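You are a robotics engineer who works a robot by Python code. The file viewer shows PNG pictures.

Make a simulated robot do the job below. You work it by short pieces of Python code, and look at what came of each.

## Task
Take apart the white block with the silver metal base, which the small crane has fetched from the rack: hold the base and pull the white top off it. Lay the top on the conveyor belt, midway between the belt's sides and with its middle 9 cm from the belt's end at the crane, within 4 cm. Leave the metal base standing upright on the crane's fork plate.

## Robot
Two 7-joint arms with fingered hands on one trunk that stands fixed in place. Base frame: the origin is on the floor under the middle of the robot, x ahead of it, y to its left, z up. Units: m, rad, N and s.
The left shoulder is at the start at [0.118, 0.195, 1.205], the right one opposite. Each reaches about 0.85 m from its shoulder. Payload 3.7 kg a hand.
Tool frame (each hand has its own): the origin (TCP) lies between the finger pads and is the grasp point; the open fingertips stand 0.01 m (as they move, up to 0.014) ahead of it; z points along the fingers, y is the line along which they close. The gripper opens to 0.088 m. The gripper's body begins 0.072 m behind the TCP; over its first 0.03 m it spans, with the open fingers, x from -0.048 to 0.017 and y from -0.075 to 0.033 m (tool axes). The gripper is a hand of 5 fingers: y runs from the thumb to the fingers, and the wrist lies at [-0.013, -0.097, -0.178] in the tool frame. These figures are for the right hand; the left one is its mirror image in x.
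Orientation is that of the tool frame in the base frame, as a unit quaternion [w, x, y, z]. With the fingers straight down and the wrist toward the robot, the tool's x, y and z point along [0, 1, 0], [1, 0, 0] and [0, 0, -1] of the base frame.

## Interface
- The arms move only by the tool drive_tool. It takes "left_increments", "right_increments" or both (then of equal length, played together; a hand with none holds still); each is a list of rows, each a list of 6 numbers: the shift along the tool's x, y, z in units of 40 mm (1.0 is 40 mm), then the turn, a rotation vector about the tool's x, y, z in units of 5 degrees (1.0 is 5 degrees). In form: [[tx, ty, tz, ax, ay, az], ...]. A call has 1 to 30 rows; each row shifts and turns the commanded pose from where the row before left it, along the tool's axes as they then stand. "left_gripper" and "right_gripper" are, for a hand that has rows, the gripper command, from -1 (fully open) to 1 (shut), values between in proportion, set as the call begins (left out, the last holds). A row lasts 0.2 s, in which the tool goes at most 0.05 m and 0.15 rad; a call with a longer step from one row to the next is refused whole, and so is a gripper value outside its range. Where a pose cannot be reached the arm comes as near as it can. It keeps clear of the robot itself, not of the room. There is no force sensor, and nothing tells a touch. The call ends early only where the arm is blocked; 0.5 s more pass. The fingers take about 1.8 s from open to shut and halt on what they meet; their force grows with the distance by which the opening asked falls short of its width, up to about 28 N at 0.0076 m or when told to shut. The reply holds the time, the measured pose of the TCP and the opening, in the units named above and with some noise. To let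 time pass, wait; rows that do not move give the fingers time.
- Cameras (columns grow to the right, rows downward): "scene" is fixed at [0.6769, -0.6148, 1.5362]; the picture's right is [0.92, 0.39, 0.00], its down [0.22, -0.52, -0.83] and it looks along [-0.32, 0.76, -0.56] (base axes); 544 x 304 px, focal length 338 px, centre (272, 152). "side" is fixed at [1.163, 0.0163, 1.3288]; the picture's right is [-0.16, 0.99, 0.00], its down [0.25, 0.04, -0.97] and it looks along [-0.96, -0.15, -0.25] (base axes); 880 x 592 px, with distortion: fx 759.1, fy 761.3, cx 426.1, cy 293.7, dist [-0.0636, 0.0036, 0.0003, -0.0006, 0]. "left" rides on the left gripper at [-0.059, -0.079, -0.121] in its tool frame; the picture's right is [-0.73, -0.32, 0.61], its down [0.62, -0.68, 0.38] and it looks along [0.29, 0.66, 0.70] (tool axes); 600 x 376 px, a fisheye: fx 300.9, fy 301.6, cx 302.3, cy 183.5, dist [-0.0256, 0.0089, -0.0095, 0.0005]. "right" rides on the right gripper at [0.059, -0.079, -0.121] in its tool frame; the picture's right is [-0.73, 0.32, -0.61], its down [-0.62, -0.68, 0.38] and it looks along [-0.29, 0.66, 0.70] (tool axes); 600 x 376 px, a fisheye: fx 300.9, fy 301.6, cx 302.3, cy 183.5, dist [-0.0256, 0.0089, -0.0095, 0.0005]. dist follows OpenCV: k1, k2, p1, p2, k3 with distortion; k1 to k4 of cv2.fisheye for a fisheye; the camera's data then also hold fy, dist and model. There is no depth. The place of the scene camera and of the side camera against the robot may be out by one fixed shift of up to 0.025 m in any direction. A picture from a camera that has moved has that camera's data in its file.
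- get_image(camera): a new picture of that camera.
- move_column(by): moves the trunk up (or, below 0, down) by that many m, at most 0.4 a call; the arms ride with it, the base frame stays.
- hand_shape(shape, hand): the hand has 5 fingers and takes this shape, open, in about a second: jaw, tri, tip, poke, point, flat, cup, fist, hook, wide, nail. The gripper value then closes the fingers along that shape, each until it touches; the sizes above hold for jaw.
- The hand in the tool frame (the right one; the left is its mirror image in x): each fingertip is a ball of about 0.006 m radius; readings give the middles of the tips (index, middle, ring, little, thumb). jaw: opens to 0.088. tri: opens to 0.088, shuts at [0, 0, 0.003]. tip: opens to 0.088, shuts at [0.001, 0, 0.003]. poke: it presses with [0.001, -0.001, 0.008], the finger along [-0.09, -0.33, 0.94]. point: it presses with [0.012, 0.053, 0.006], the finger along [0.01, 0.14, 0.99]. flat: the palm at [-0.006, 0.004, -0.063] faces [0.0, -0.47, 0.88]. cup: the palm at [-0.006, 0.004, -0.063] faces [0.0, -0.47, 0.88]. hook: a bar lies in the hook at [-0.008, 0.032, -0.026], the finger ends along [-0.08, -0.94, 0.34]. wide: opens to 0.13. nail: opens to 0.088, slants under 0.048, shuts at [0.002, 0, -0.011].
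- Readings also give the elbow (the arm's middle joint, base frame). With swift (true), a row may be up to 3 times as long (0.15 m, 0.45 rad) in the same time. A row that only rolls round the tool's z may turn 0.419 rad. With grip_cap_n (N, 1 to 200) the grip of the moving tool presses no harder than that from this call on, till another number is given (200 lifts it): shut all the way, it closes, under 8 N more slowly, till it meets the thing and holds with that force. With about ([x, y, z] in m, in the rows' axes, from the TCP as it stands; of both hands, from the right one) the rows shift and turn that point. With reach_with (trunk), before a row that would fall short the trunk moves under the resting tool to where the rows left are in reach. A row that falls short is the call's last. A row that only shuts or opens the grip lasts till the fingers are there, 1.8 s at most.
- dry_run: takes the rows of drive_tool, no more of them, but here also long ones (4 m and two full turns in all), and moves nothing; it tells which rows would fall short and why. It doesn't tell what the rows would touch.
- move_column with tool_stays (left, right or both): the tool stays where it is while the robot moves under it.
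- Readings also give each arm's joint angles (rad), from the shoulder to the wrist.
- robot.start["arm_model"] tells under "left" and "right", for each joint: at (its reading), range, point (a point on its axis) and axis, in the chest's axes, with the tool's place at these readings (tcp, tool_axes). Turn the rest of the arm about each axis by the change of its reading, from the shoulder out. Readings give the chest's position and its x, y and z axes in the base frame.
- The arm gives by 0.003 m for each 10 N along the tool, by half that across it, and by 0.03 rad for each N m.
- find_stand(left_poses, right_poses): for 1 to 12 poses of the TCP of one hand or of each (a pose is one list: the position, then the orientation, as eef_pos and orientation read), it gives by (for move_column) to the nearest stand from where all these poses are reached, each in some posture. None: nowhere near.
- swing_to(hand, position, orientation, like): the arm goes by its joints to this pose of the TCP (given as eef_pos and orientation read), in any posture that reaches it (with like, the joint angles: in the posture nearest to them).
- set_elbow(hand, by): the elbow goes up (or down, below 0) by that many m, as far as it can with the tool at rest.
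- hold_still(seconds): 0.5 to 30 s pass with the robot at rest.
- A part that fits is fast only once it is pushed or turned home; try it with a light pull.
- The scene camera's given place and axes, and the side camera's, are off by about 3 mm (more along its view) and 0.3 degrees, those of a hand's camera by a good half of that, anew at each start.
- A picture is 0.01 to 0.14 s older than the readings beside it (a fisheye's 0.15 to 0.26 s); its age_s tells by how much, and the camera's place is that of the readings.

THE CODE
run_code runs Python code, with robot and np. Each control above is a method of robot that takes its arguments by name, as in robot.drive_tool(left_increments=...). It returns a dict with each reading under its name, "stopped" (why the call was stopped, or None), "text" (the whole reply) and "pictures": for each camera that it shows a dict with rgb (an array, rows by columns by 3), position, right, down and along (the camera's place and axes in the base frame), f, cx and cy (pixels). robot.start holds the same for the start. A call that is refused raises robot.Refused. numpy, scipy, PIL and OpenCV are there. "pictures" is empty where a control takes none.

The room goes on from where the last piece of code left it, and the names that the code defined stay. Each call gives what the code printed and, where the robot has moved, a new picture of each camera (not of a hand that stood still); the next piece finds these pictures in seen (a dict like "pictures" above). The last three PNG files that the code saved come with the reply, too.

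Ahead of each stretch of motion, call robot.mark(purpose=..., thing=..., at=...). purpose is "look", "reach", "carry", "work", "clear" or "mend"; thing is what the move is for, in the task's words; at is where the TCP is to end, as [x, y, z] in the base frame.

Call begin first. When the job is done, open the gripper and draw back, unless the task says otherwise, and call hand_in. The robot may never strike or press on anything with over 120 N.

Request:
begin()

```text
The code runs in /workdir/runs/start0.
time_s: 0.0
left_eef_pos: [0.4263, 0.2024, 1.3127]
left_orientation: [0.0, 0.707, 0.707, -0.001]
left_width: 0.0875
left_shape: jaw
left_fingertips: [[-0.0045, 0.0493, 0.0018], [0.0096, 0.0501, 0.0034], [0.0233, 0.0491, 0.0005], [0.0352, 0.0485, -0.0163], [-0.0011, -0.0503, 0.0013]]
left_joint angles: [2.199, 0.976, -0.927, 2.155, 1.7, -2.011, 1.164]
left_elbow: [0.2981, 0.4563, 1.3009]
right_eef_pos: [0.5435, -0.2806, 1.2593]
right_orientation: [0.0, 0.707, 0.707, 0.0]
right_width: 0.0877
right_shape: jaw
right_fingertips: [[0.0041, 0.049, 0.002], [-0.0088, 0.0506, 0.0036], [-0.0229, 0.0506, 0.0002], [-0.0353, 0.0487, -0.0166], [0.0003, -0.0497, 0.0011]]
right_joint angles: [1.707, 0.976, -0.646, 1.932, -1.859, 1.95, -2.428]
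right_elbow: [0.3207, -0.4594, 1.2095]
trunk travel left (down, up): [-0.225, 0.19]
chest position: [0.0991, 0.0002, 1.2092]
chest axes: [[0.9732, -0.0002, -0.2299], [0.0002, 1.0, 0.0], [0.2299, 0.0, 0.9732]]
at 0 s; pictures: scene, right, left, side
```

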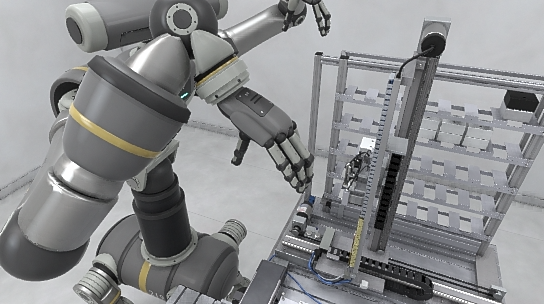

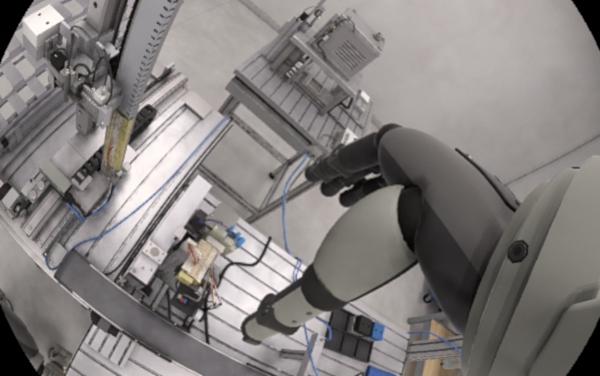

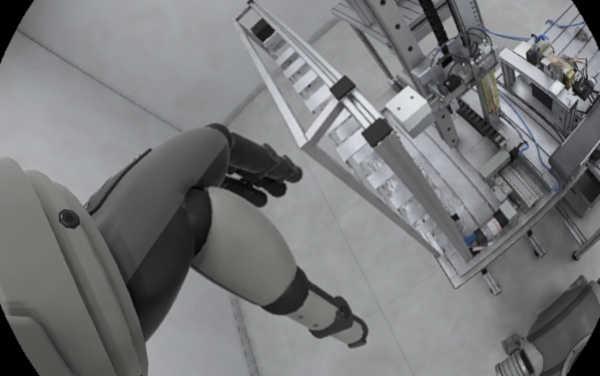

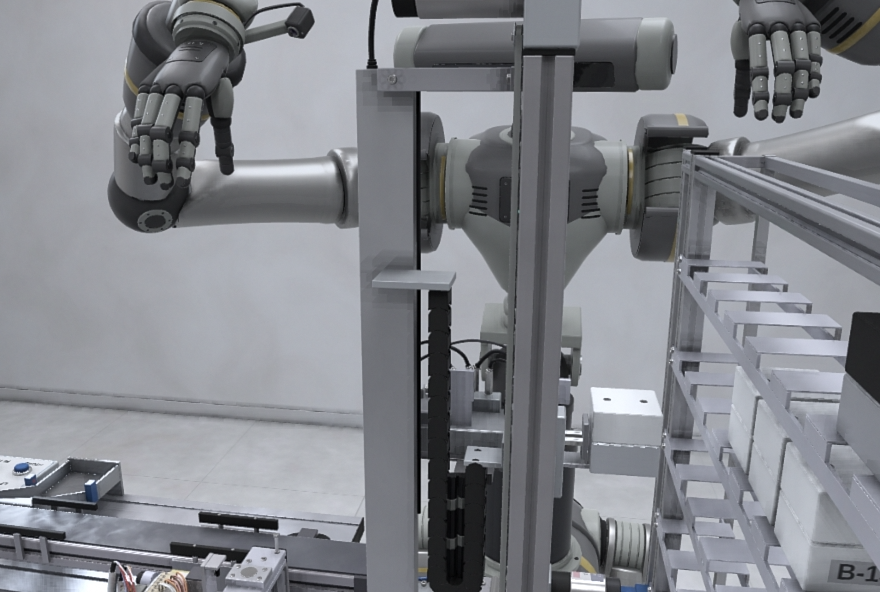

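```python
import numpy as np, cv2
from PIL import Image
S=robot.start
print(S.keys())
for k,v in S['pictures'].items():
    print(k,{a:(b if a!='rgb' else b.shape) for a,b in v.items()})
print(S['arm_model'])
def crop(pic,box,sc,name):
    im=Image.fromarray(pic['rgb']).crop(box)
    im=im.resize((im.width*sc,im.height*sc),Image.LANCZOS); im.save(name)
P=S['pictures']
crop(P['scene'],(240,20,544,304),4,'a.png')
crop(P['side'],(400,300,800,592),3,'b.png')
crop(P['left'],(300,0,600,260),4,'c.png')
```

```text
dict_keys(['stopped', 'text', 'time_s', 'left_eef_pos', 'left_orientation', 'left_width', 'left_shape', 'left_fingertips', 'left_joint angles', 'left_elbow', 'right_eef_pos', 'right_orientation', 'right_width', 'right_shape', 'right_fingertips', 'right_joint angles', 'right_elbow', 'trunk travel left (down, up)', 'chest position', 'chest axes', 'pictures', 'arm_model'])
scene {'position': array([ 0.6769, -0.6148,  1.5362]), 'right': array([0.9228, 0.3853, 0.    ]), 'down': array([ 0.2157, -0.5167, -0.8286]), 'along': array([-0.3192,  0.7646, -0.5599]), 'f': 337.5, 'cx': 272.0, 'cy': 152.0, 'age_s': 0.074, 'rgb': (304, 544, 3)}
right {'position': array([ 0.4648, -0.2226,  1.3806]), 'right': array([ 0.3237, -0.7251,  0.6077]), 'down': array([-0.6802, -0.6249, -0.3833]), 'along': array([ 0.6577, -0.2893, -0.6955]), 'f': 300.9, 'cx': 302.3, 'cy': 183.5, 'fy': 301.6, 'dist': array([-0.0256,  0.0089, -0.0095,  0.0005]), 'model': 'fisheye', 'age_s': 0.198, 'rgb': (376, 600, 3)}
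left {'position': array([0.3485, 0.1446, 1.4346]), 'right': array([-0.3248, -0.725 , -0.6074]), 'down': array([-0.6791,  0.6257, -0.3837]), 'along': array([ 0.6583,  0.2879, -0.6956]), 'f': 300.9, 'cx': 302.3, 'cy': 183.5, 'fy': 301.6, 'dist': array([-0.0256,  0.0089, -0.0095,  0.0005]), 'model': 'fisheye', 'age_s': 0.206, 'rgb': (376, 600, 3)}
side {'position': array([1.163 , 0.0163, 1.3288]), 'right': array([-0.1596,  0.9872,  0.    ]), 'down': array([ 0.2489,  0.0402, -0.9677]), 'along': array([-0.9553, -0.1544, -0.2522]), 'f': 759.1, 'cx': 426.1, 'cy': 293.7, 'fy': 761.3, 'dist': array([-0.0636,  0.0036,  0.0003, -0.0006,  0.    ]), 'model': 'radial', 'age_s': 0.069, 'rgb': (592, 880, 3)}
{'left': {'at': [2.19911, 0.97564, -0.92607, 2.15583, 1.6996, -2.0101, 1.16413], 'range': [[-1.15192, 2.96706], [-0.40143, 2.56563], [-2.56563, 2.56563], [0.03491, 2.51327], [-2.86234, 2.86234], [-2.00713, 2.00713], [-3.00197, 3.00197]], 'point': [[0.02, 0.125, 0.0], [0.02, 0.195, 0.0], [0.0653, 0.2777, 0.0329], [0.1764, 0.4571, 0.1359], [0.1811, 0.3887, 0.2125], [0.1605, 0.2152, 0.3269], [0.2028, 0.2152, 0.2918]], 'axis': [[0.0, -1.0, 0.0], [-0.5878, 0.0, 0.809], [-0.4536, -0.8281, -0.3295], [0.8724, -0.3369, -0.3542], [0.0985, 0.8309, -0.5477], [-0.5869, -0.396, -0.7063], [-0.7693, 0.0005, 0.6389]], 'slides': [False, False, False, False, False, False, False], 'tcp': [0.2957, 0.2025, 0.1761], 'tool_axes': [[0.0001, 1.0, -0.0007], [0.9732, 0.0001, 0.2298], [0.2298, -0.0007, -0.9732]]}, 'right': {'at': [1.70763, 0.97616, -0.64612, 1.93243, -1.85912, 1.95041, -2.42723], 'range': [[-1.15192, 2.96706], [-0.40143, 2.56563], [-2.56563, 2.56563], [0.03491, 2.51327], [-2.86234, 2.86234], [-2.00713, 2.00713], [-3.00197, 3.00197]], 'point': [[0.02, -0.125, 0.0], [0.02, -0.195, 0.0], [0.0754,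 -0.2777, 0.0076], [0.2163, -0.4605, 0.0512], [0.252, -0.4204, 0.1388], [0.2862, -0.2933, 0.301], [0.3285, -0.2933, 0.2658]], 'axis': [[0.0, -1.0, 0.0], [0.1365, 0.0, -0.9906], [0.555, -0.8283, 0.0765], [-0.7374, -0.4474, 0.5061], [0.1638, 0.6085, 0.7764], [-0.4187, 0.7555, -0.5038], [0.769, -0.0002, -0.6393]], 'slides': [False, False, False, False, False, False, False], 'tcp': [0.4213, -0.2807, 0.1501], 'tool_axes': [[0.0001, 1.0, -0.0001], [0.9733, -0.0001, 0.2294], [0.2294, -0.0001, -0.9733]]}}
at 0 s; pictures: a.png, b.png, c.png
```

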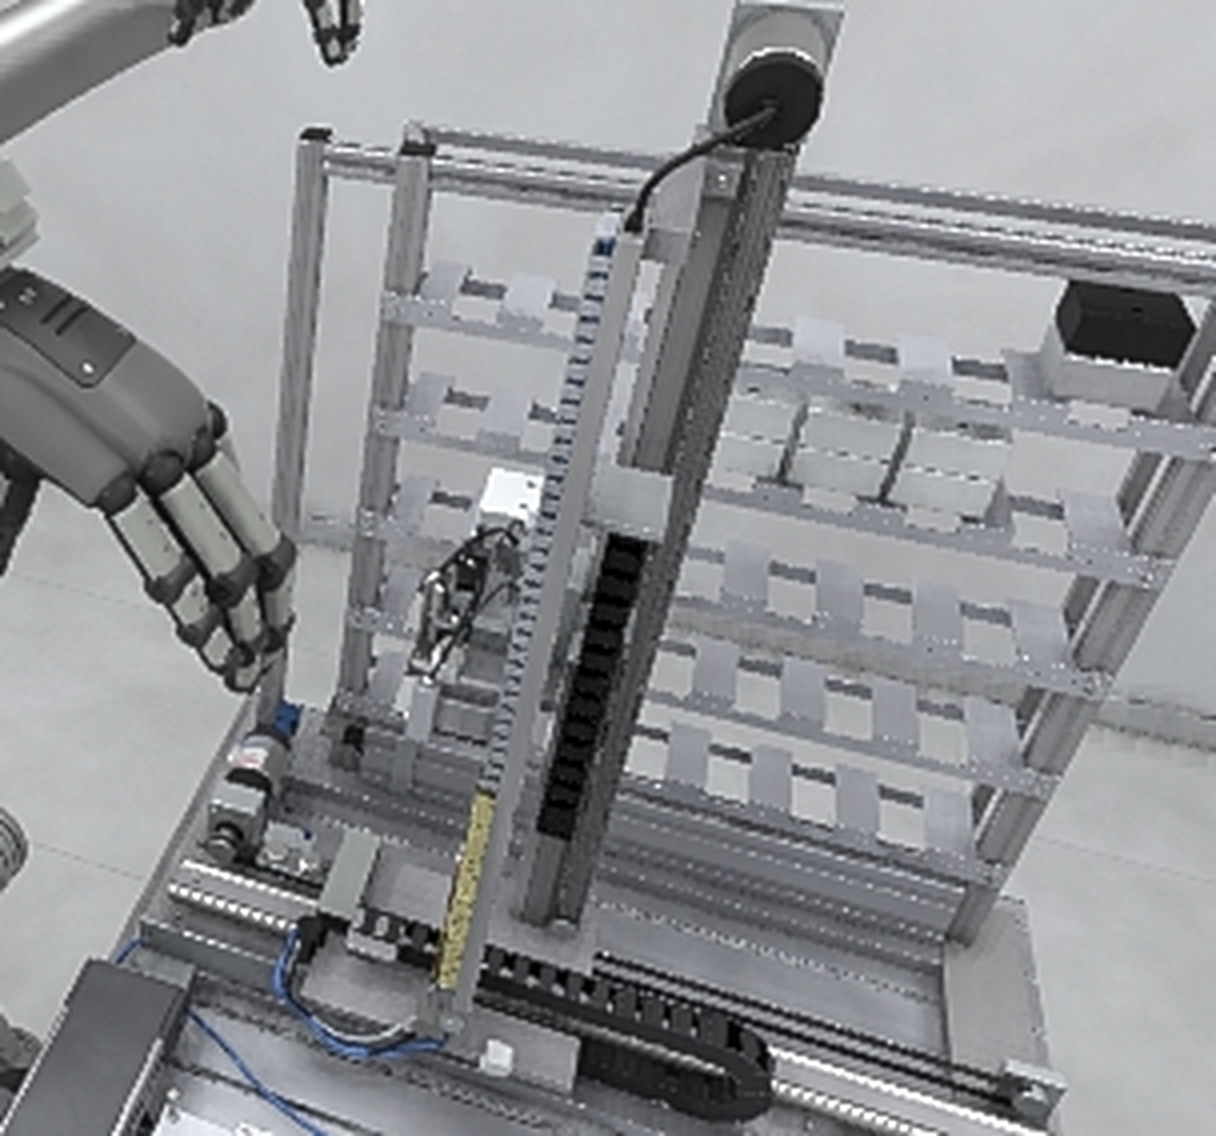

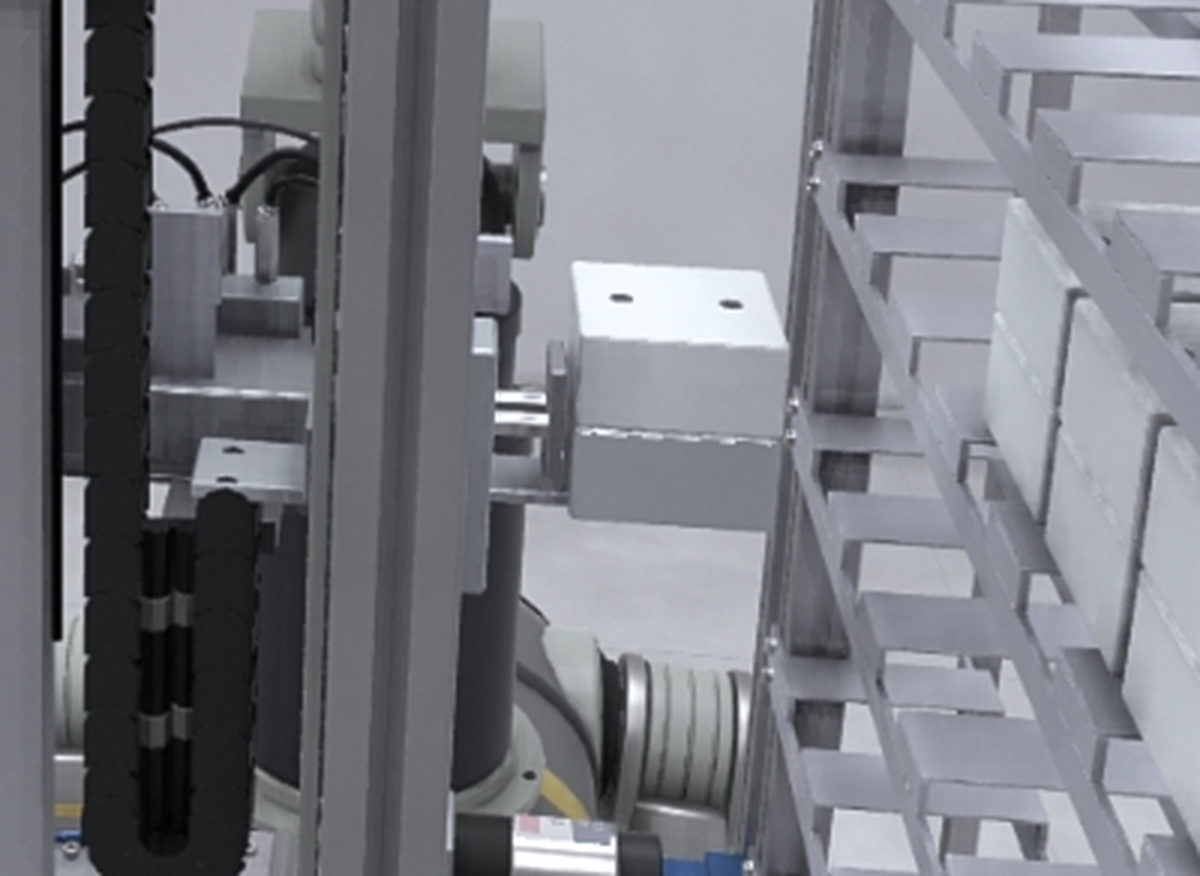

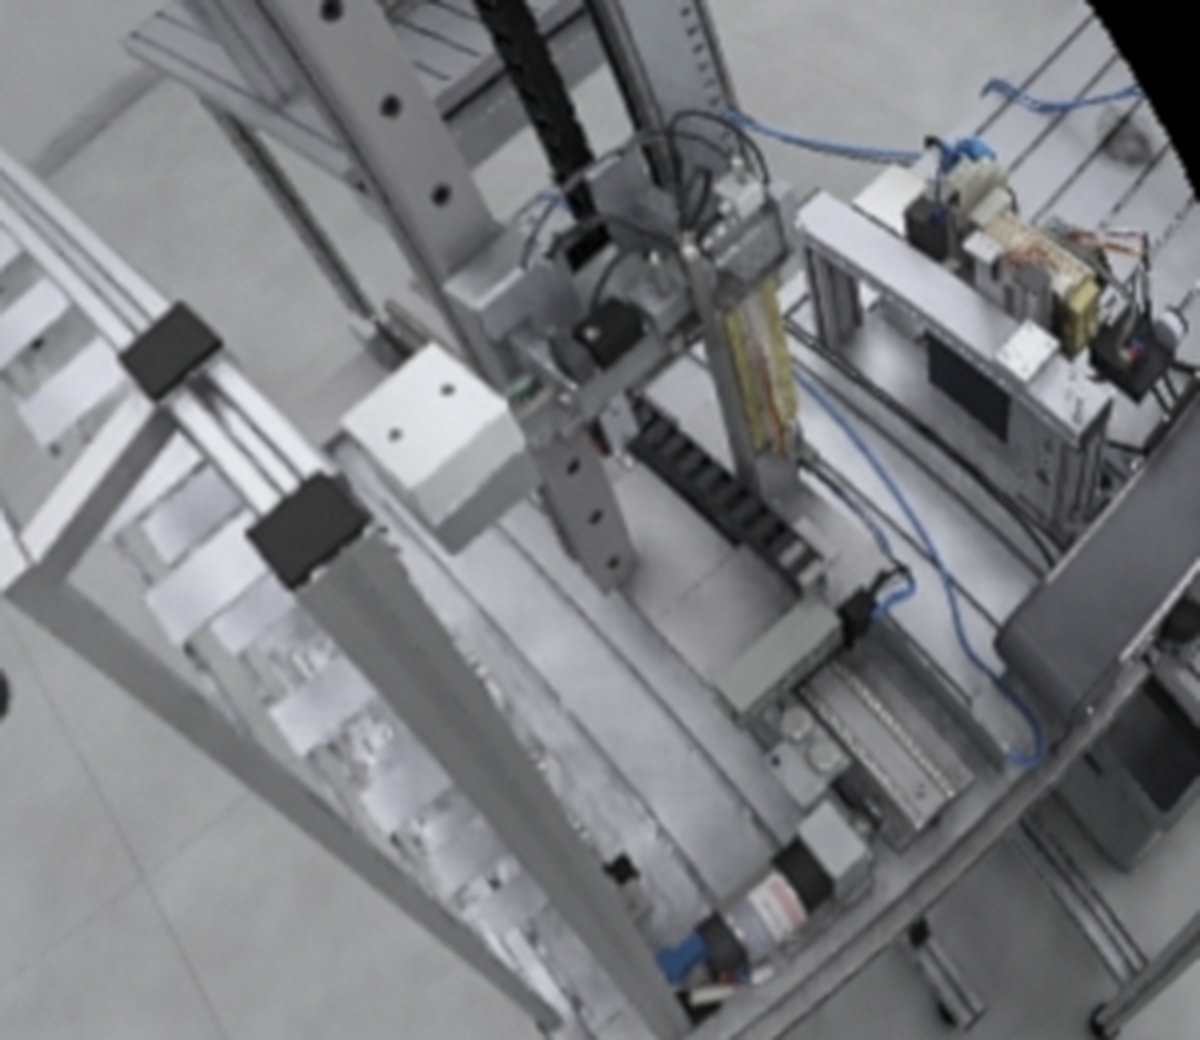

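```python
crop(P['right'],(0,0,200,200),6,'a.png')
crop(P['right'],(0,150,340,376),4,'b.png')
crop(P['side'],(0,400,440,592),3,'c.png')
```

```text
at 0 s; pictures: a.png, b.png, c.png
```

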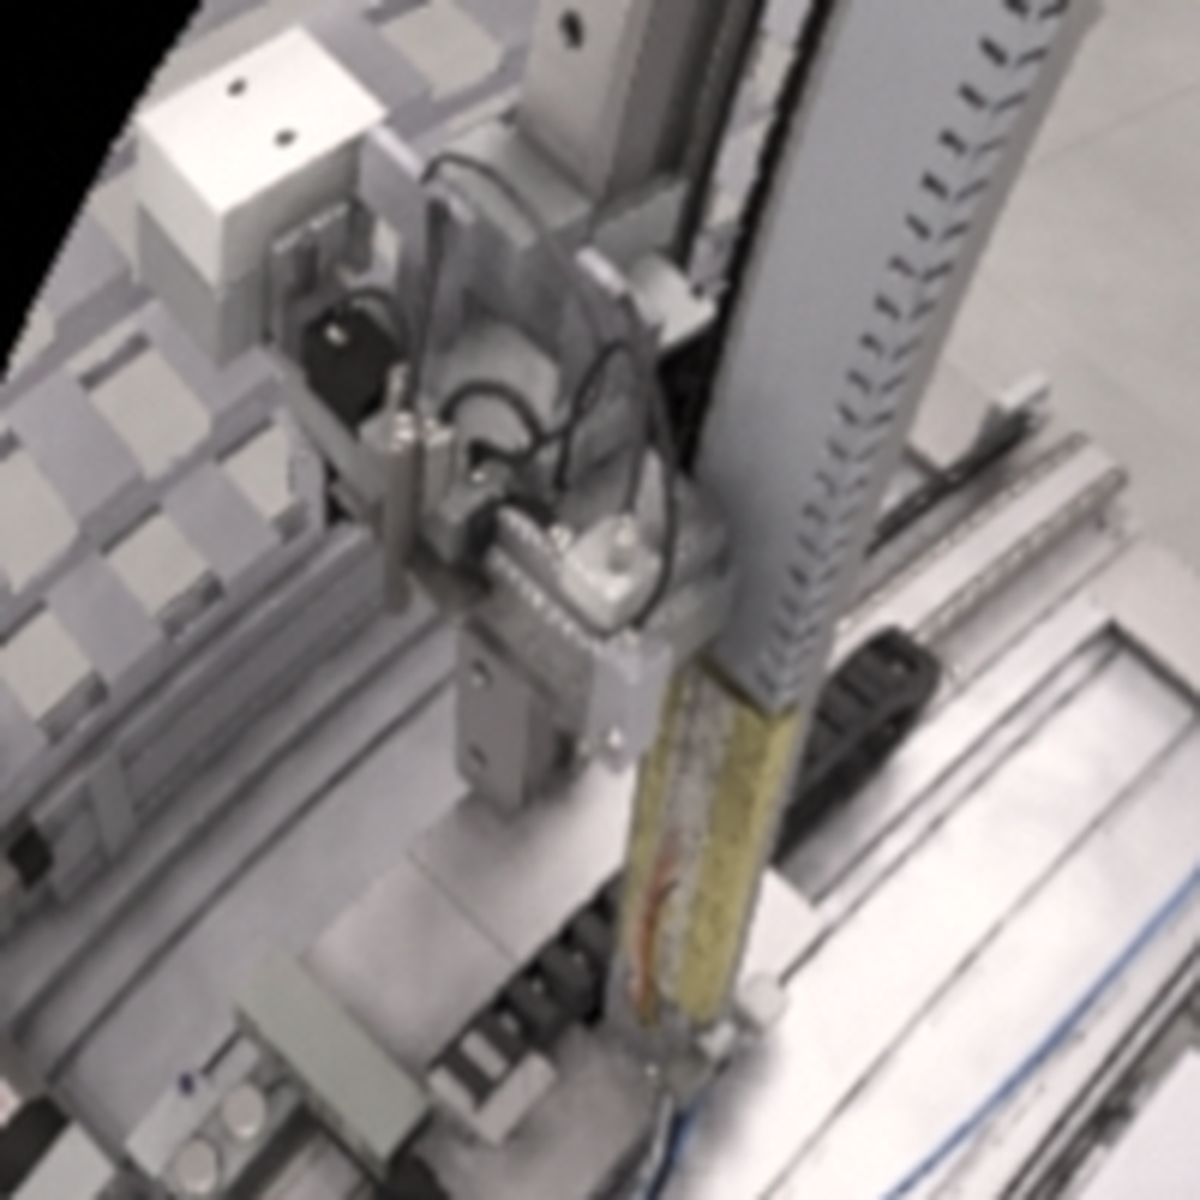

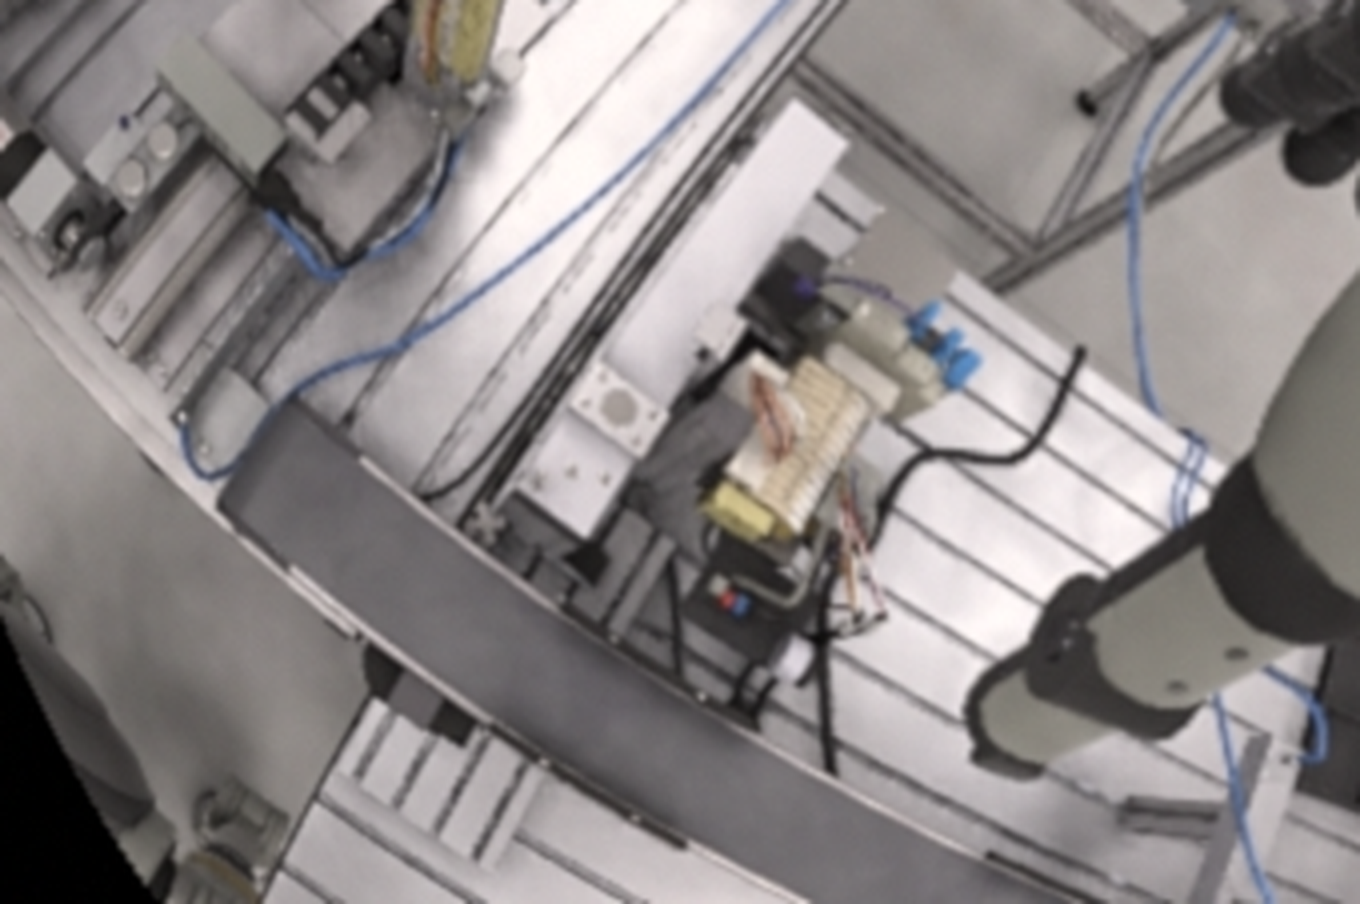

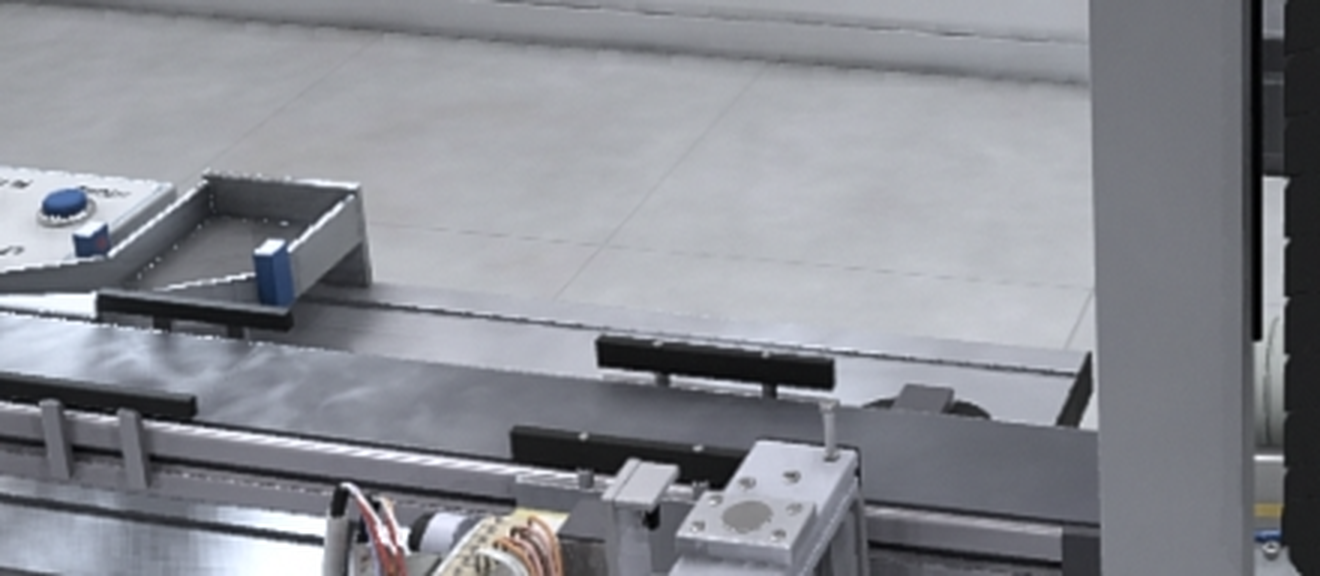

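```python
from scipy.spatial.transform import Rotation as Rot
from scipy.optimize import least_squares
np.set_printoptions(precision=4,suppress=True,linewidth=160)
def K_(p): return np.array([[p['f'],0,p['cx']],[0,p.get('fy',p['f']),p['cy']],[0,0,1.]])
def Rc(p): return np.array([p['right'],p['down'],p['along']]).T
def ray(p,uv):
    uv=np.array(uv,float).reshape(1,1,2)
    m=p.get('model')
    if m=='fisheye':
        xd=(uv[0,0,0]-p['cx'])/p['f']; yd=(uv[0,0,1]-p['cy'])/p['fy']; td=np.hypot(xd,yd); k=p['dist']; t=td
        for _ in range(30):
            t-= (t*(1+k[0]*t**2+k[1]*t**4+k[2]*t**6+k[3]*t**8)-td)/(1+3*k[0]*t**2+5*k[1]*t**4+7*k[2]*t**6+9*k[3]*t**8)
        d=np.array([np.sin(t)*xd/td,np.sin(t)*yd/td,np.cos(t)])
    elif m=='radial':
        n=cv2.undistortPoints(uv,K_(p),np.array(p['dist']))[0,0]; d=np.array([n[0],n[1],1])
    else:
        d=np.array([(uv[0,0,0]-p['cx'])/p['f'],(uv[0,0,1]-p['cy'])/p['f'],1])
    d=Rc(p)@d
    return np.array(p['position'],float),d/np.linalg.norm(d)
def proj(p,X):
    X=np.atleast_2d(np.array(X,float)); c=(X-p['position'])@Rc(p)
    m=p.get('model')
    if m=='fisheye':
        r=np.hypot(c[:,0],c[:,1])+1e-12; t=np.arctan2(r,c[:,2]); k=p['dist']
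        td=t*(1+k[0]*t**2+k[1]*t**4+k[2]*t**6+k[3]*t**8)
        return np.c_[p['cx']+p['f']*td*c[:,0]/r,p['cy']+p['fy']*td*c[:,1]/r]
    x=c[:,0]/c[:,2]; y=c[:,1]/c[:,2]
    if m=='radial':
        k1,k2,p1,p2,k3=p['dist']; r2=x*x+y*y; g=1+k1*r2+k2*r2**2+k3*r2**3
        x,y=x*g+2*p1*x*y+p2*(r2+2*x*x), y*g+p1*(r2+2*y*y)+2*p2*x*y
    return np.c_[p['cx']+p['f']*x,p['cy']+p.get('fy',p['f'])*y]
def tri(*obs):
    A=np.zeros((3,3));b=np.zeros(3);rs=[ray(p,uv) for p,uv in obs]
    for o,d in rs:
        M=np.eye(3)-np.outer(d,d);A+=M;b+=M@o
    X=np.linalg.solve(A,b)
    return X,[round(float(np.linalg.norm(np.cross(X-o,d))),4) for o,d in rs]
def onz(p,uv,z):
    o,d=ray(p,uv); return o+d*(z-o[2])/d[2]
def onax(p,uv,ax,v):
    o,d=ray(p,uv); return o+d*(v-o[ax])/d[ax]
def un(x,y,ox,oy,s): return ((x+.5)/s-.5+ox,(y+.5)/s-.5+oy)
Lc=lambda x,y:(P['left'],un(x,y,300,0,4)); Rr=lambda x,y:(P['right'],un(x,y,0,0,6)); Sd=lambda x,y:(P['side'],un(x,y,400,300,3)); Sc=lambda x,y:(P['scene'],un(x,y,240,20,4))
pts={'hole_r':[Lc(448,390),Rr(285,137),Sd(621,298)],
'hole_l':[Lc(395,435),Rr(237,88),Sd(731,304)],
'far_r':[Lc(435,342),Rr(385,113),Sd(580,340)],
'far_l':[Lc(345,415),Rr(298,28),Sd(788,348)],
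'near_l':[Lc(410,490),Rr(137,120),Sd(765,270)],
'near_r':[Lc(510,410),Rr(222,208),Sd(573,262)]}
for k,v in pts.items():
    print(k,'LR',tri(*v[:2]),'all',tri(*v), proj(P['side'],tri(*v[:2])[0]),v[2][1])
```

```text
hole_r LR (array([0.6457, 0.0676, 1.1078]), [0.0002, 0.0002]) all (array([0.6408, 0.0651, 1.1146]), [0.0041, 0.0037, 0.0035]) [[611.5904 415.542 ]] (606.6666666666666, 399.0)
hole_l LR (array([0.646 , 0.0939, 1.1074]), [0.0001, 0.0001]) all (array([0.6408, 0.0909, 1.1146]), [0.0041, 0.0041, 0.0036]) [[648.9819 418.3897]] (643.3333333333334, 401.0)
far_r LR (array([0.6677, 0.0566, 1.1086]), [0.0003, 0.0003]) all (array([0.6636, 0.0544, 1.1138]), [0.0035, 0.0026, 0.0027]) [[597.7514 426.2202]] (593.0, 413.0)
far_l LR (array([0.668 , 0.1019, 1.1091]), [0.0004, 0.0004]) all (array([0.6639, 0.1001, 1.1145]), [0.0025, 0.0035, 0.0028]) [[664.9195 429.7255]] (662.3333333333333, 415.6666666666667)
near_l LR (array([0.6222, 0.1044, 1.1067]), [0.0003, 0.0003]) all (array([0.6173, 0.1014, 1.1142]), [0.0039, 0.0045, 0.0038]) [[659.4583 407.0473]] (654.6666666666666, 389.6666666666667)
near_r LR (array([0.622 , 0.0576, 1.1067]), [0.0014, 0.0014]) all (array([0.6174, 0.055 , 1.1139]), [0.0047, 0.0039, 0.0038]) [[595.6086 403.2826]] (590.6666666666666, 387.0)
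at 0 s; pictures: none, as the robot has not moved
```

```python
def qR(q): return Rot.from_quat([q[1],q[2],q[3],q[0]]).as_matrix()
def Rq(R):
    q=Rot.from_matrix(R).as_quat(); return [float(q[3]),float(q[0]),float(q[1]),float(q[2])]
def tips(r,h): return np.array(r[h+'_eef_pos'])+np.array(r[h+'_fingertips'])@qR(r[h+'_orientation']).T
from PIL import ImageDraw
def show(pic,box,sc,name,pts=None,lines=None,grid=0):
    im=Image.fromarray(pic['rgb']).crop(box)
    im=im.resize((im.width*sc,im.height*sc),Image.BICUBIC); d=ImageDraw.Draw(im)
    f=lambda uv:((uv[0]-box[0]+.5)*sc-.5,(uv[1]-box[1]+.5)*sc-.5)
    if pts is not None:
        for uv in proj(pic,pts):
            x,y=f(uv); d.ellipse([x-3,y-3,x+3,y+3],outline=(255,0,0))
    if lines is not None:
        for a,b in lines:
            a=np.array(a);b=np.array(b)
            uv=proj(pic,a+np.linspace(0,1,12)[:,None]*(b-a)); d.line([f(u) for u in uv],fill=(0,255,0),width=1)
    if name: im.save(name)
    return im
T=np.r_[tips(S,'left'),tips(S,'right')]
print(T); print(proj(P['side'],T)); print(proj(P['scene'],T))
show(P['side'],(100,80,280,220),6,'a.png',T)
show(P['side'],(700,20,880,160),6,'b.png',T)
show(P['scene'],(210,0,360,210),6,'c.png',T)
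```

```text
[[ 0.4756  0.1979  1.3108]
 [ 0.4764  0.212   1.3092]
 [ 0.4754  0.2257  1.3121]
 [ 0.4748  0.2376  1.3289]
 [ 0.376   0.2013  1.3115]
 [ 0.5925 -0.2765  1.2573]
 [ 0.5941 -0.2894  1.2557]
 [ 0.5941 -0.3035  1.2591]
 [ 0.5922 -0.3159  1.2759]
 [ 0.4938 -0.2803  1.2582]]
[[766.5192 120.7281]
 [783.7115 123.0371]
 [800.3993 119.8524]
 [816.9171  99.7464]
 [742.6066 116.8961]
 [180.8123 188.6728]
 [165.3016 190.6805]
 [148.992  186.2533]
 [134.4717 165.0617]
 [226.3397 175.086 ]]
[[324.9516  37.0068]
 [326.7449  36.2386]
 [327.9092  33.5894]
 [329.563   25.3879]
 [286.6715  32.1505]
 [312.0809 181.1017]
 [310.2319 188.2483]
 [307.0178 192.9381]
 [303.1205 188.1396]
 [243.209  164.9438]]
at 0 s; pictures: a.png, b.png, c.png
```

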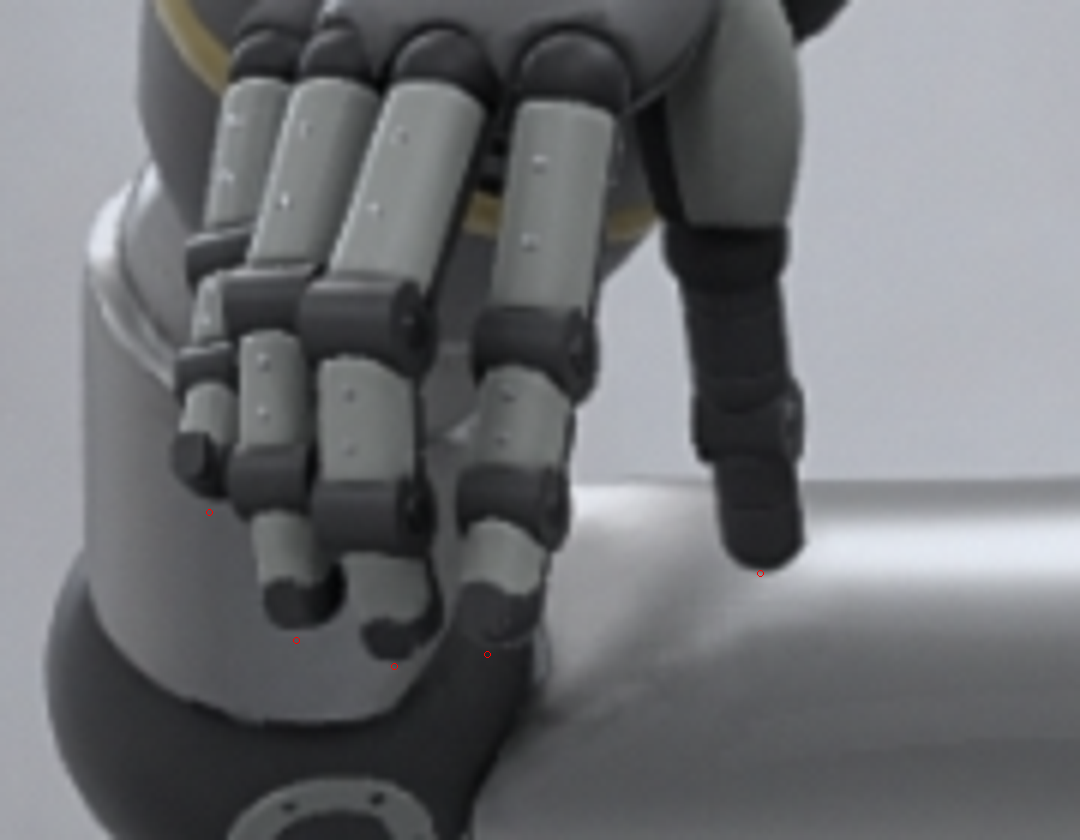

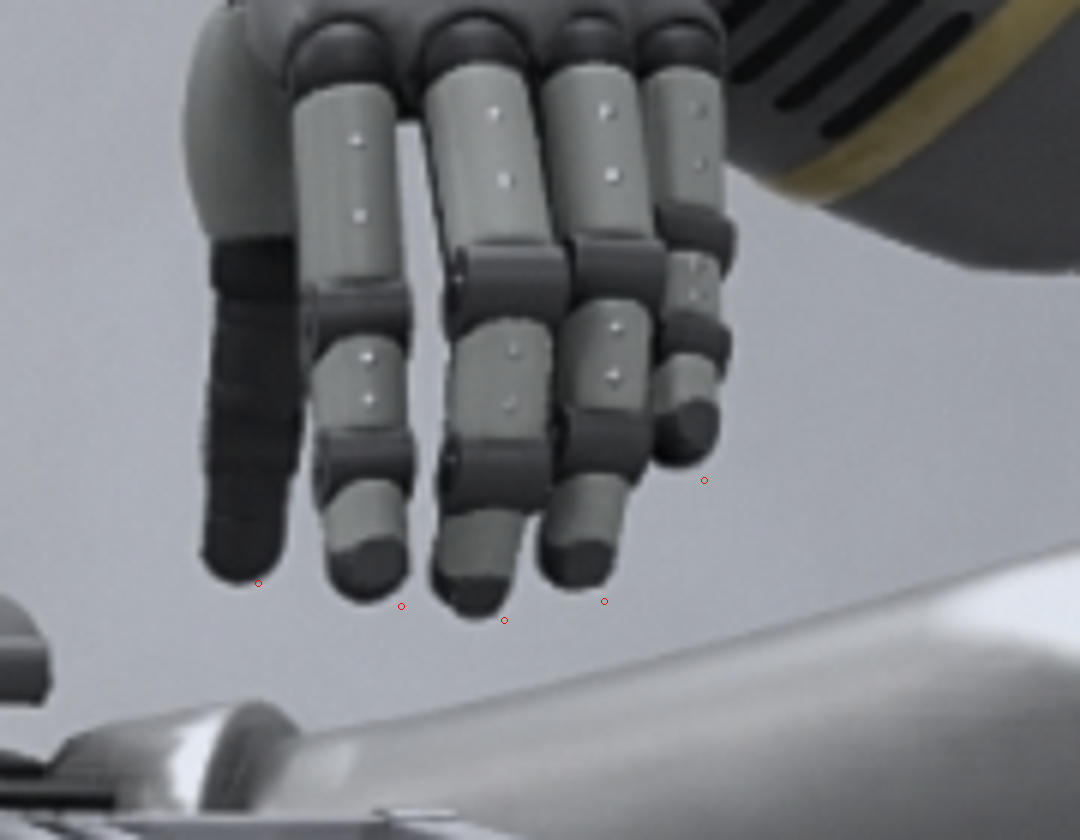

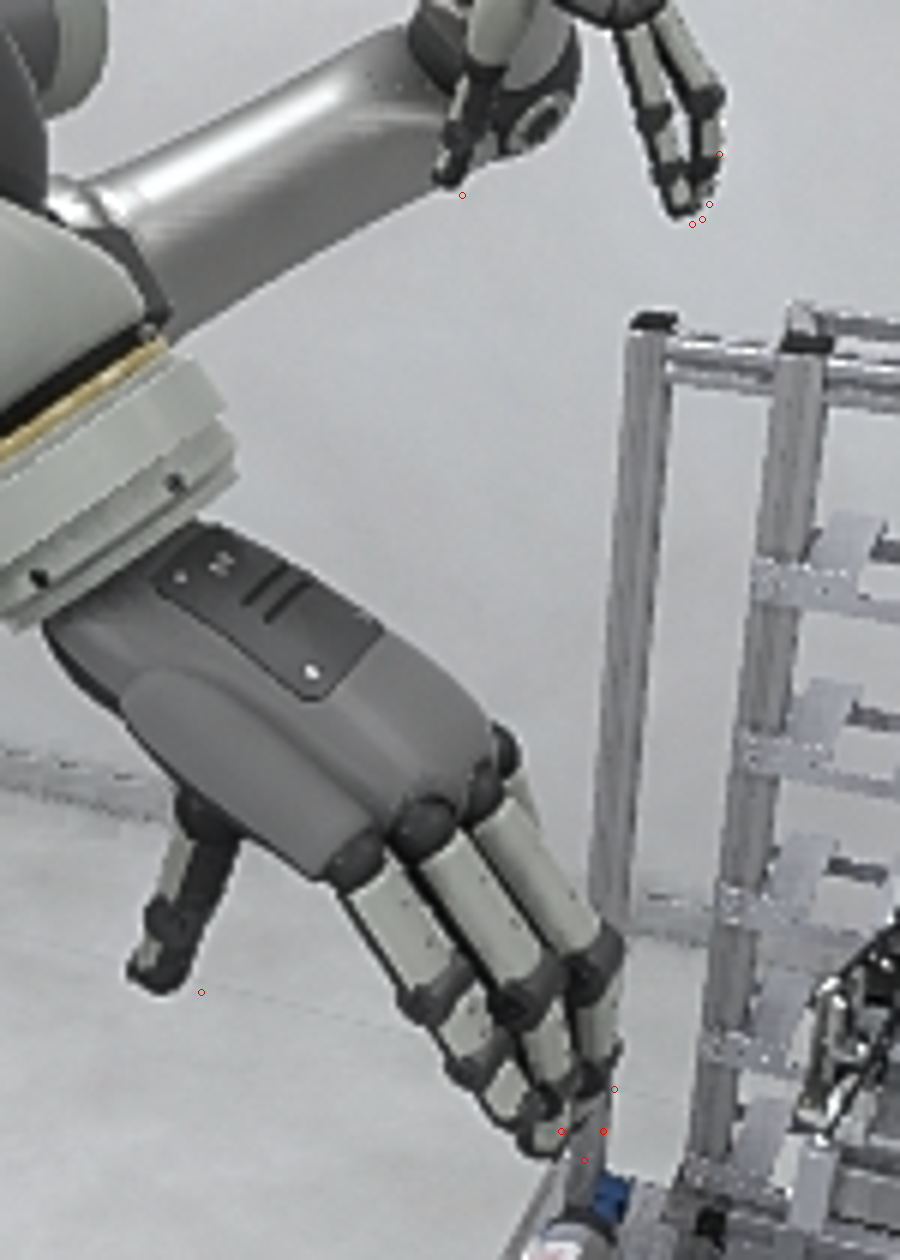

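```python
import copy
sideobs=[(T[5],un(500,600,100,80,6)),(T[6],un(402,615,100,80,6)),(T[7],un(302,590,100,80,6)),(T[8],un(205,460,100,80,6)),(T[9],un(762,528,100,80,6)),
(T[0],un(367,562,700,20,6)),(T[1],un(472,578,700,20,6)),(T[2],un(577,550,700,20,6)),(T[3],un(685,432,700,20,6)),(T[4],un(243,545,700,20,6))]
sceneobs=[(T[9],un(162,965,210,0,6)),(T[7],un(545,1128,210,0,6)),(T[4],un(448,172,210,0,6)),(T[0],un(680,200,210,0,6))]
def mod(p,x):
    q=dict(p); q['position']=np.array(p['position'])+x[:3]; R=Rot.from_rotvec(x[3:6]).as_matrix()
    for k in('right','down','along'): q[k]=R@np.array(p[k])
    return q
def res(x):
    sh=x[:3]; s=mod(P['side'],np.r_[sh+x[3:6],x[6:9]]); c=mod(P['scene'],np.r_[sh+x[9:12],x[12:15]])
    L=mod(P['left'],x[15:21]); R=mod(P['right'],x[21:27])
    r=[]
    for X,uv in sideobs: r+=list((proj(s,X)[0]-uv)/1.5)
    for X,uv in sceneobs: r+=list((proj(c,X)[0]-uv)/1.5)
    for i,(k,v) in enumerate(pts.items()):
        X=x[27+3*i:30+3*i]
        r+=list((proj(L,X)[0]-v[0][1])/.7)+list((proj(R,X)[0]-v[1][1])/.7)+list((proj(s,X)[0]-v[2][1])/.7)
    r+=list(x[3:6]/.003)+list(x[6:9]/.005)+list(x[9:12]/.003)+list(x[12:15]/.005)+list(x[15:18]/.002)+list(x[18:21]/.005)+list(x[21:24]/.002)+list(x[24:27]/.005)+list(sh/.02)
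    return np.array(r)
x0=np.r_[np.zeros(27),np.concatenate([tri(*v[:2])[0] for v in pts.values()])]
o=least_squares(res,x0,x_scale=0.003); x=o.x
print(x[:27].reshape(-1,3)); print(x[27:].reshape(-1,3)); print(o.fun.round(1))
XS=np.r_[x[:3]+x[3:6],x[6:9]]; XC=np.r_[x[:3]+x[9:12],x[12:15]]
C={'side':mod(P['side'],XS),'scene':mod(P['scene'],XC),'left':mod(P['left'],x[15:21]),'right':mod(P['right'],x[21:27])}
```

```text
[[ 0.0072  0.0036 -0.0073]
 [-0.0004 -0.0002  0.0004]
 [-0.0003  0.0008  0.0013]
 [ 0.0005  0.0003 -0.0006]
 [-0.0012 -0.0009  0.0017]
 [ 0.0005 -0.0006  0.0006]
 [-0.0023 -0.0012  0.0016]
 [-0.0005 -0.0002  0.0007]
 [ 0.0026 -0.     -0.0011]]
[[0.6448 0.0667 1.1107]
 [0.6448 0.0928 1.1107]
 [0.6684 0.056  1.1094]
 [0.6685 0.1027 1.1103]
 [0.6208 0.1036 1.1105]
 [0.6212 0.0565 1.1101]]
[-1.   0.2 -0.4 -0.2 -0.  -0.3  1.2  0.2  0.   0.   0.9 -0.3  0.7 -0.6  0.   0.4 -1.1  0.2 -0.7 -0.2  0.3 -0.3  0.2  0.2 -0.3  0.1 -0.5  0.2  0.3 -0.3 -0.1
 -0.1  0.1  0.1  0.6 -0.2 -0.1 -0.4  0.2  0.1 -0.1  0.3  0.9  0.9  0.3 -0.4 -0.7  1.4  0.5 -0.5 -0.6 -0.1  0.4  0.1 -0.4 -0.9 -0.2  0.3 -0.5 -1.4 -0.8  0.9
  0.3  0.1 -0.1 -0.1  0.1 -0.1  0.2  0.3  0.2  0.1 -0.2 -0.2 -0.2  0.3  0.3 -0.3  0.3 -0.5 -0.2  0.3 -0.2 -0.1  0.4  0.5 -0.  -0.2  0.4  0.2 -0.4]
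at 0 s; pictures: none, as the robot has not moved
```

```python
sd=lambda x,y:(C['side'],un(x,y,400,300,3)); lc=lambda x,y:(C['left'],un(x,y,300,0,4)); rr=lambda x,y:(C['right'],un(x,y,0,0,6)); sc_=lambda x,y:(C['scene'],un(x,y,240,20,4))
for n,uv in dict(seam_r=(577,430),seam_l=(783,440),bot_r=(570,517),bot_l=(770,530)).items(): print(n,onax(*sd(*uv),0,0.6686))
print('post1 cap',tri(lc(308,530),sc_(316,133)))
print('post2 cap',tri(lc(171,350),sc_(417,149)))
def virt(p,target,fov,name,size=900,up=(0,0,1),pts=None,lines=None):
    o=np.array(p['position']); a=np.array(target)-o; a/=np.linalg.norm(a); r=np.cross(a,up); r/=np.linalg.norm(r); d=np.cross(a,r)
    f=size/2/np.tan(np.radians(fov/2)); u,v=np.meshgrid(np.arange(size),np.arange(size))
    D=((u-size/2)/f)[...,None]*r+((v-size/2)/f)[...,None]*d+a
    uv=proj(p,o+D.reshape(-1,3)).reshape(size,size,2).astype(np.float32)
    im=cv2.remap(p['rgb'],uv[...,0],uv[...,1],cv2.INTER_CUBIC)
    q=dict(position=o,right=r,down=d,along=a,f=f,cx=size/2,cy=size/2,rgb=im)
    show(q,(0,0,size,size),1,name,pts,lines); return q
B=np.array([0.6447,0.0797,1.110])
VL=virt(C['left'],B-[0,0,.02],36,'a.png'); VR=virt(C['right'],B-[0,0.02,.02],36,'b.png')
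show(C['side'],(540,350,700,500),7,'c.png')
```

```text
seam_r [0.6686 0.0565 1.0865]
seam_l [0.6686 0.1038 1.0873]
bot_r [0.6686 0.0562 1.0639]
bot_l [0.6686 0.1027 1.064 ]
post1 cap (array([0.4855, 0.1423, 1.2813]), [0.0003, 0.0003])
post2 cap (array([0.5457, 0.1384, 1.2815]), [0.0011, 0.0011])
at 0 s; pictures: a.png, b.png, c.png
```

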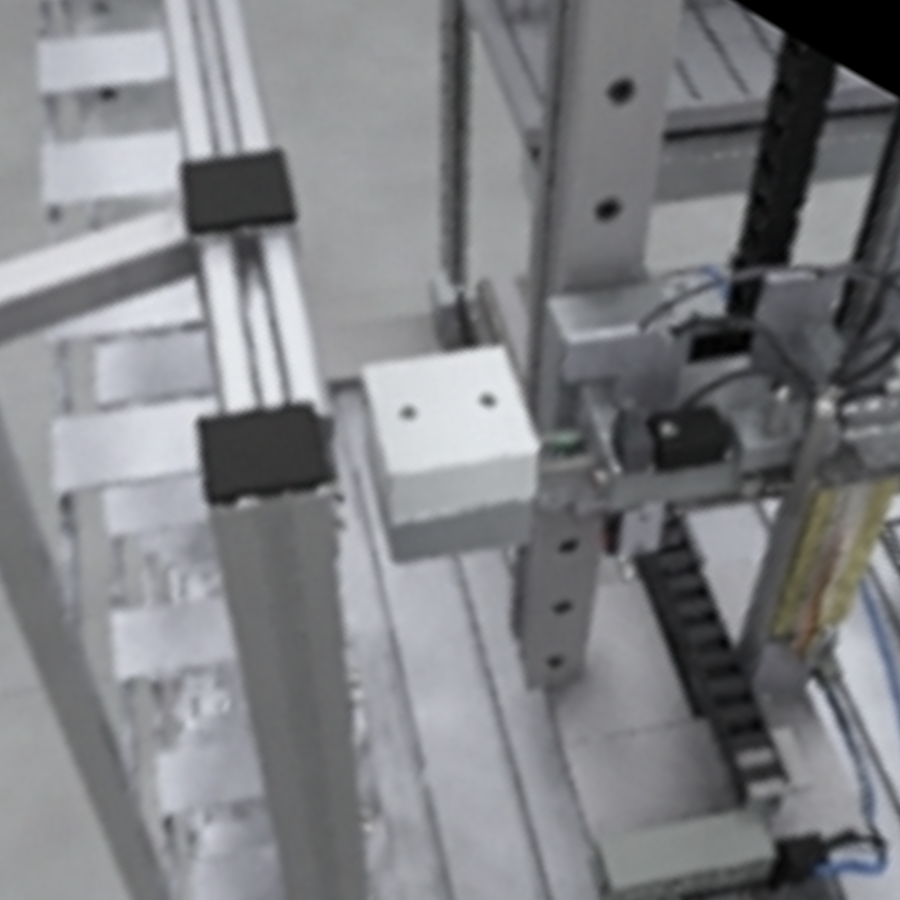

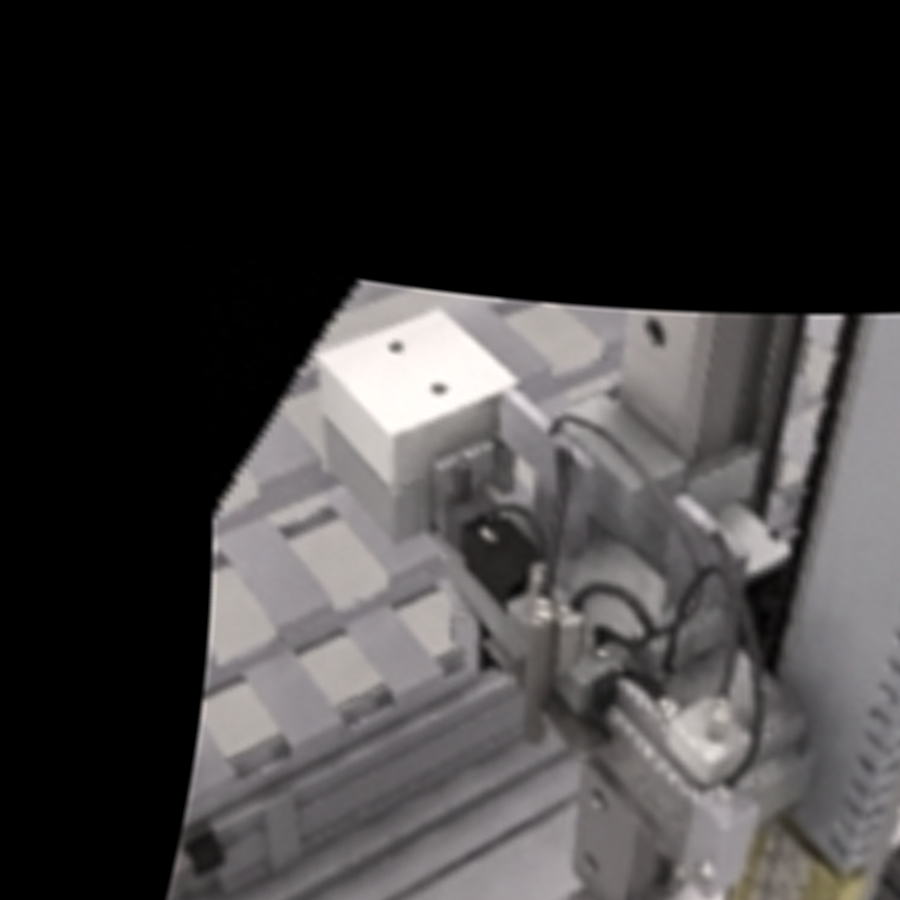

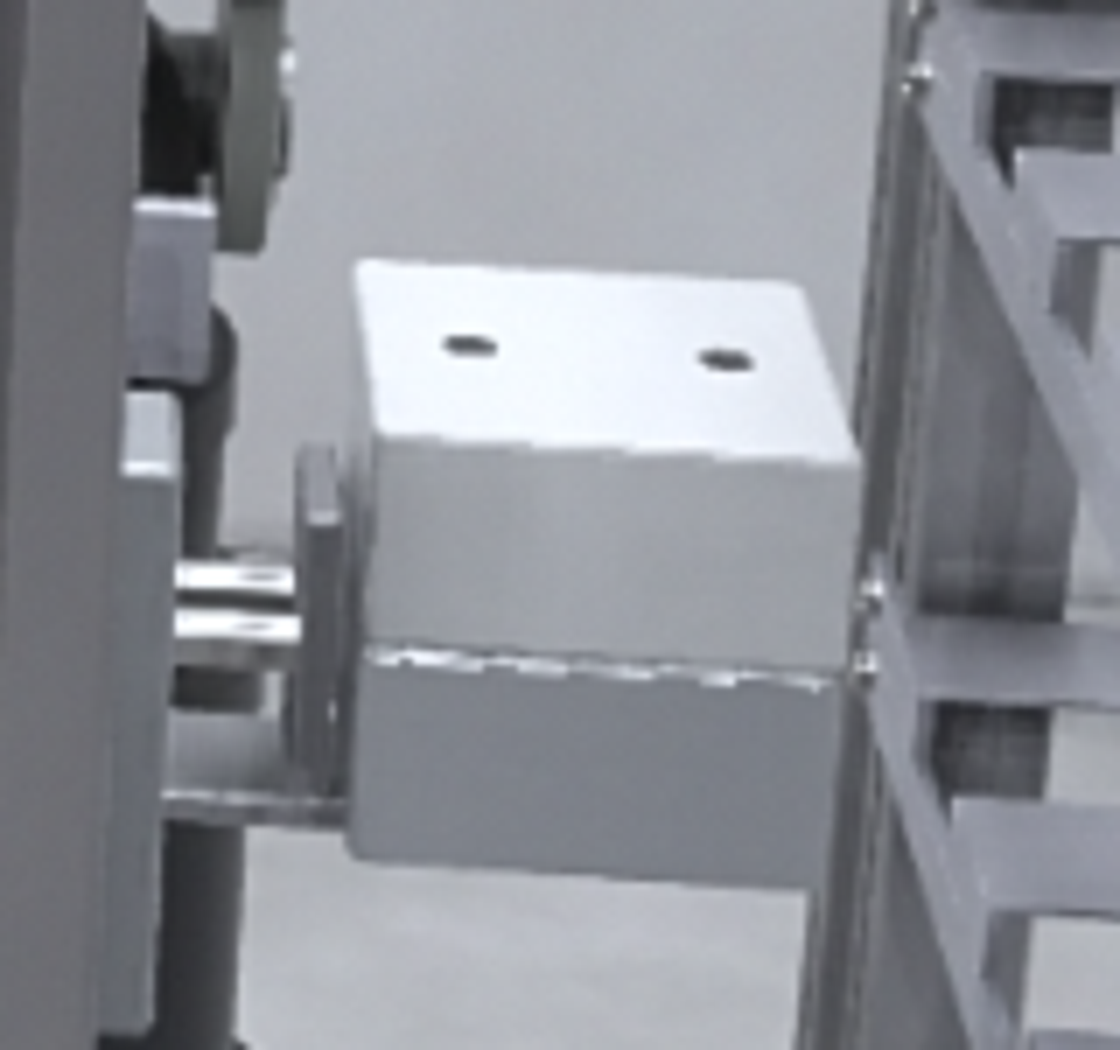

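```python
VL=virt(C['left'],[0.66,0.0,1.12],44,'a.png',1100); VR=virt(C['right'],[0.65,0.0,1.10],44,'b.png',1100)
show(C['side'],(340,240,640,520),4,'c.png')
```

```text
at 0 s; pictures: a.png, b.png, c.png
```

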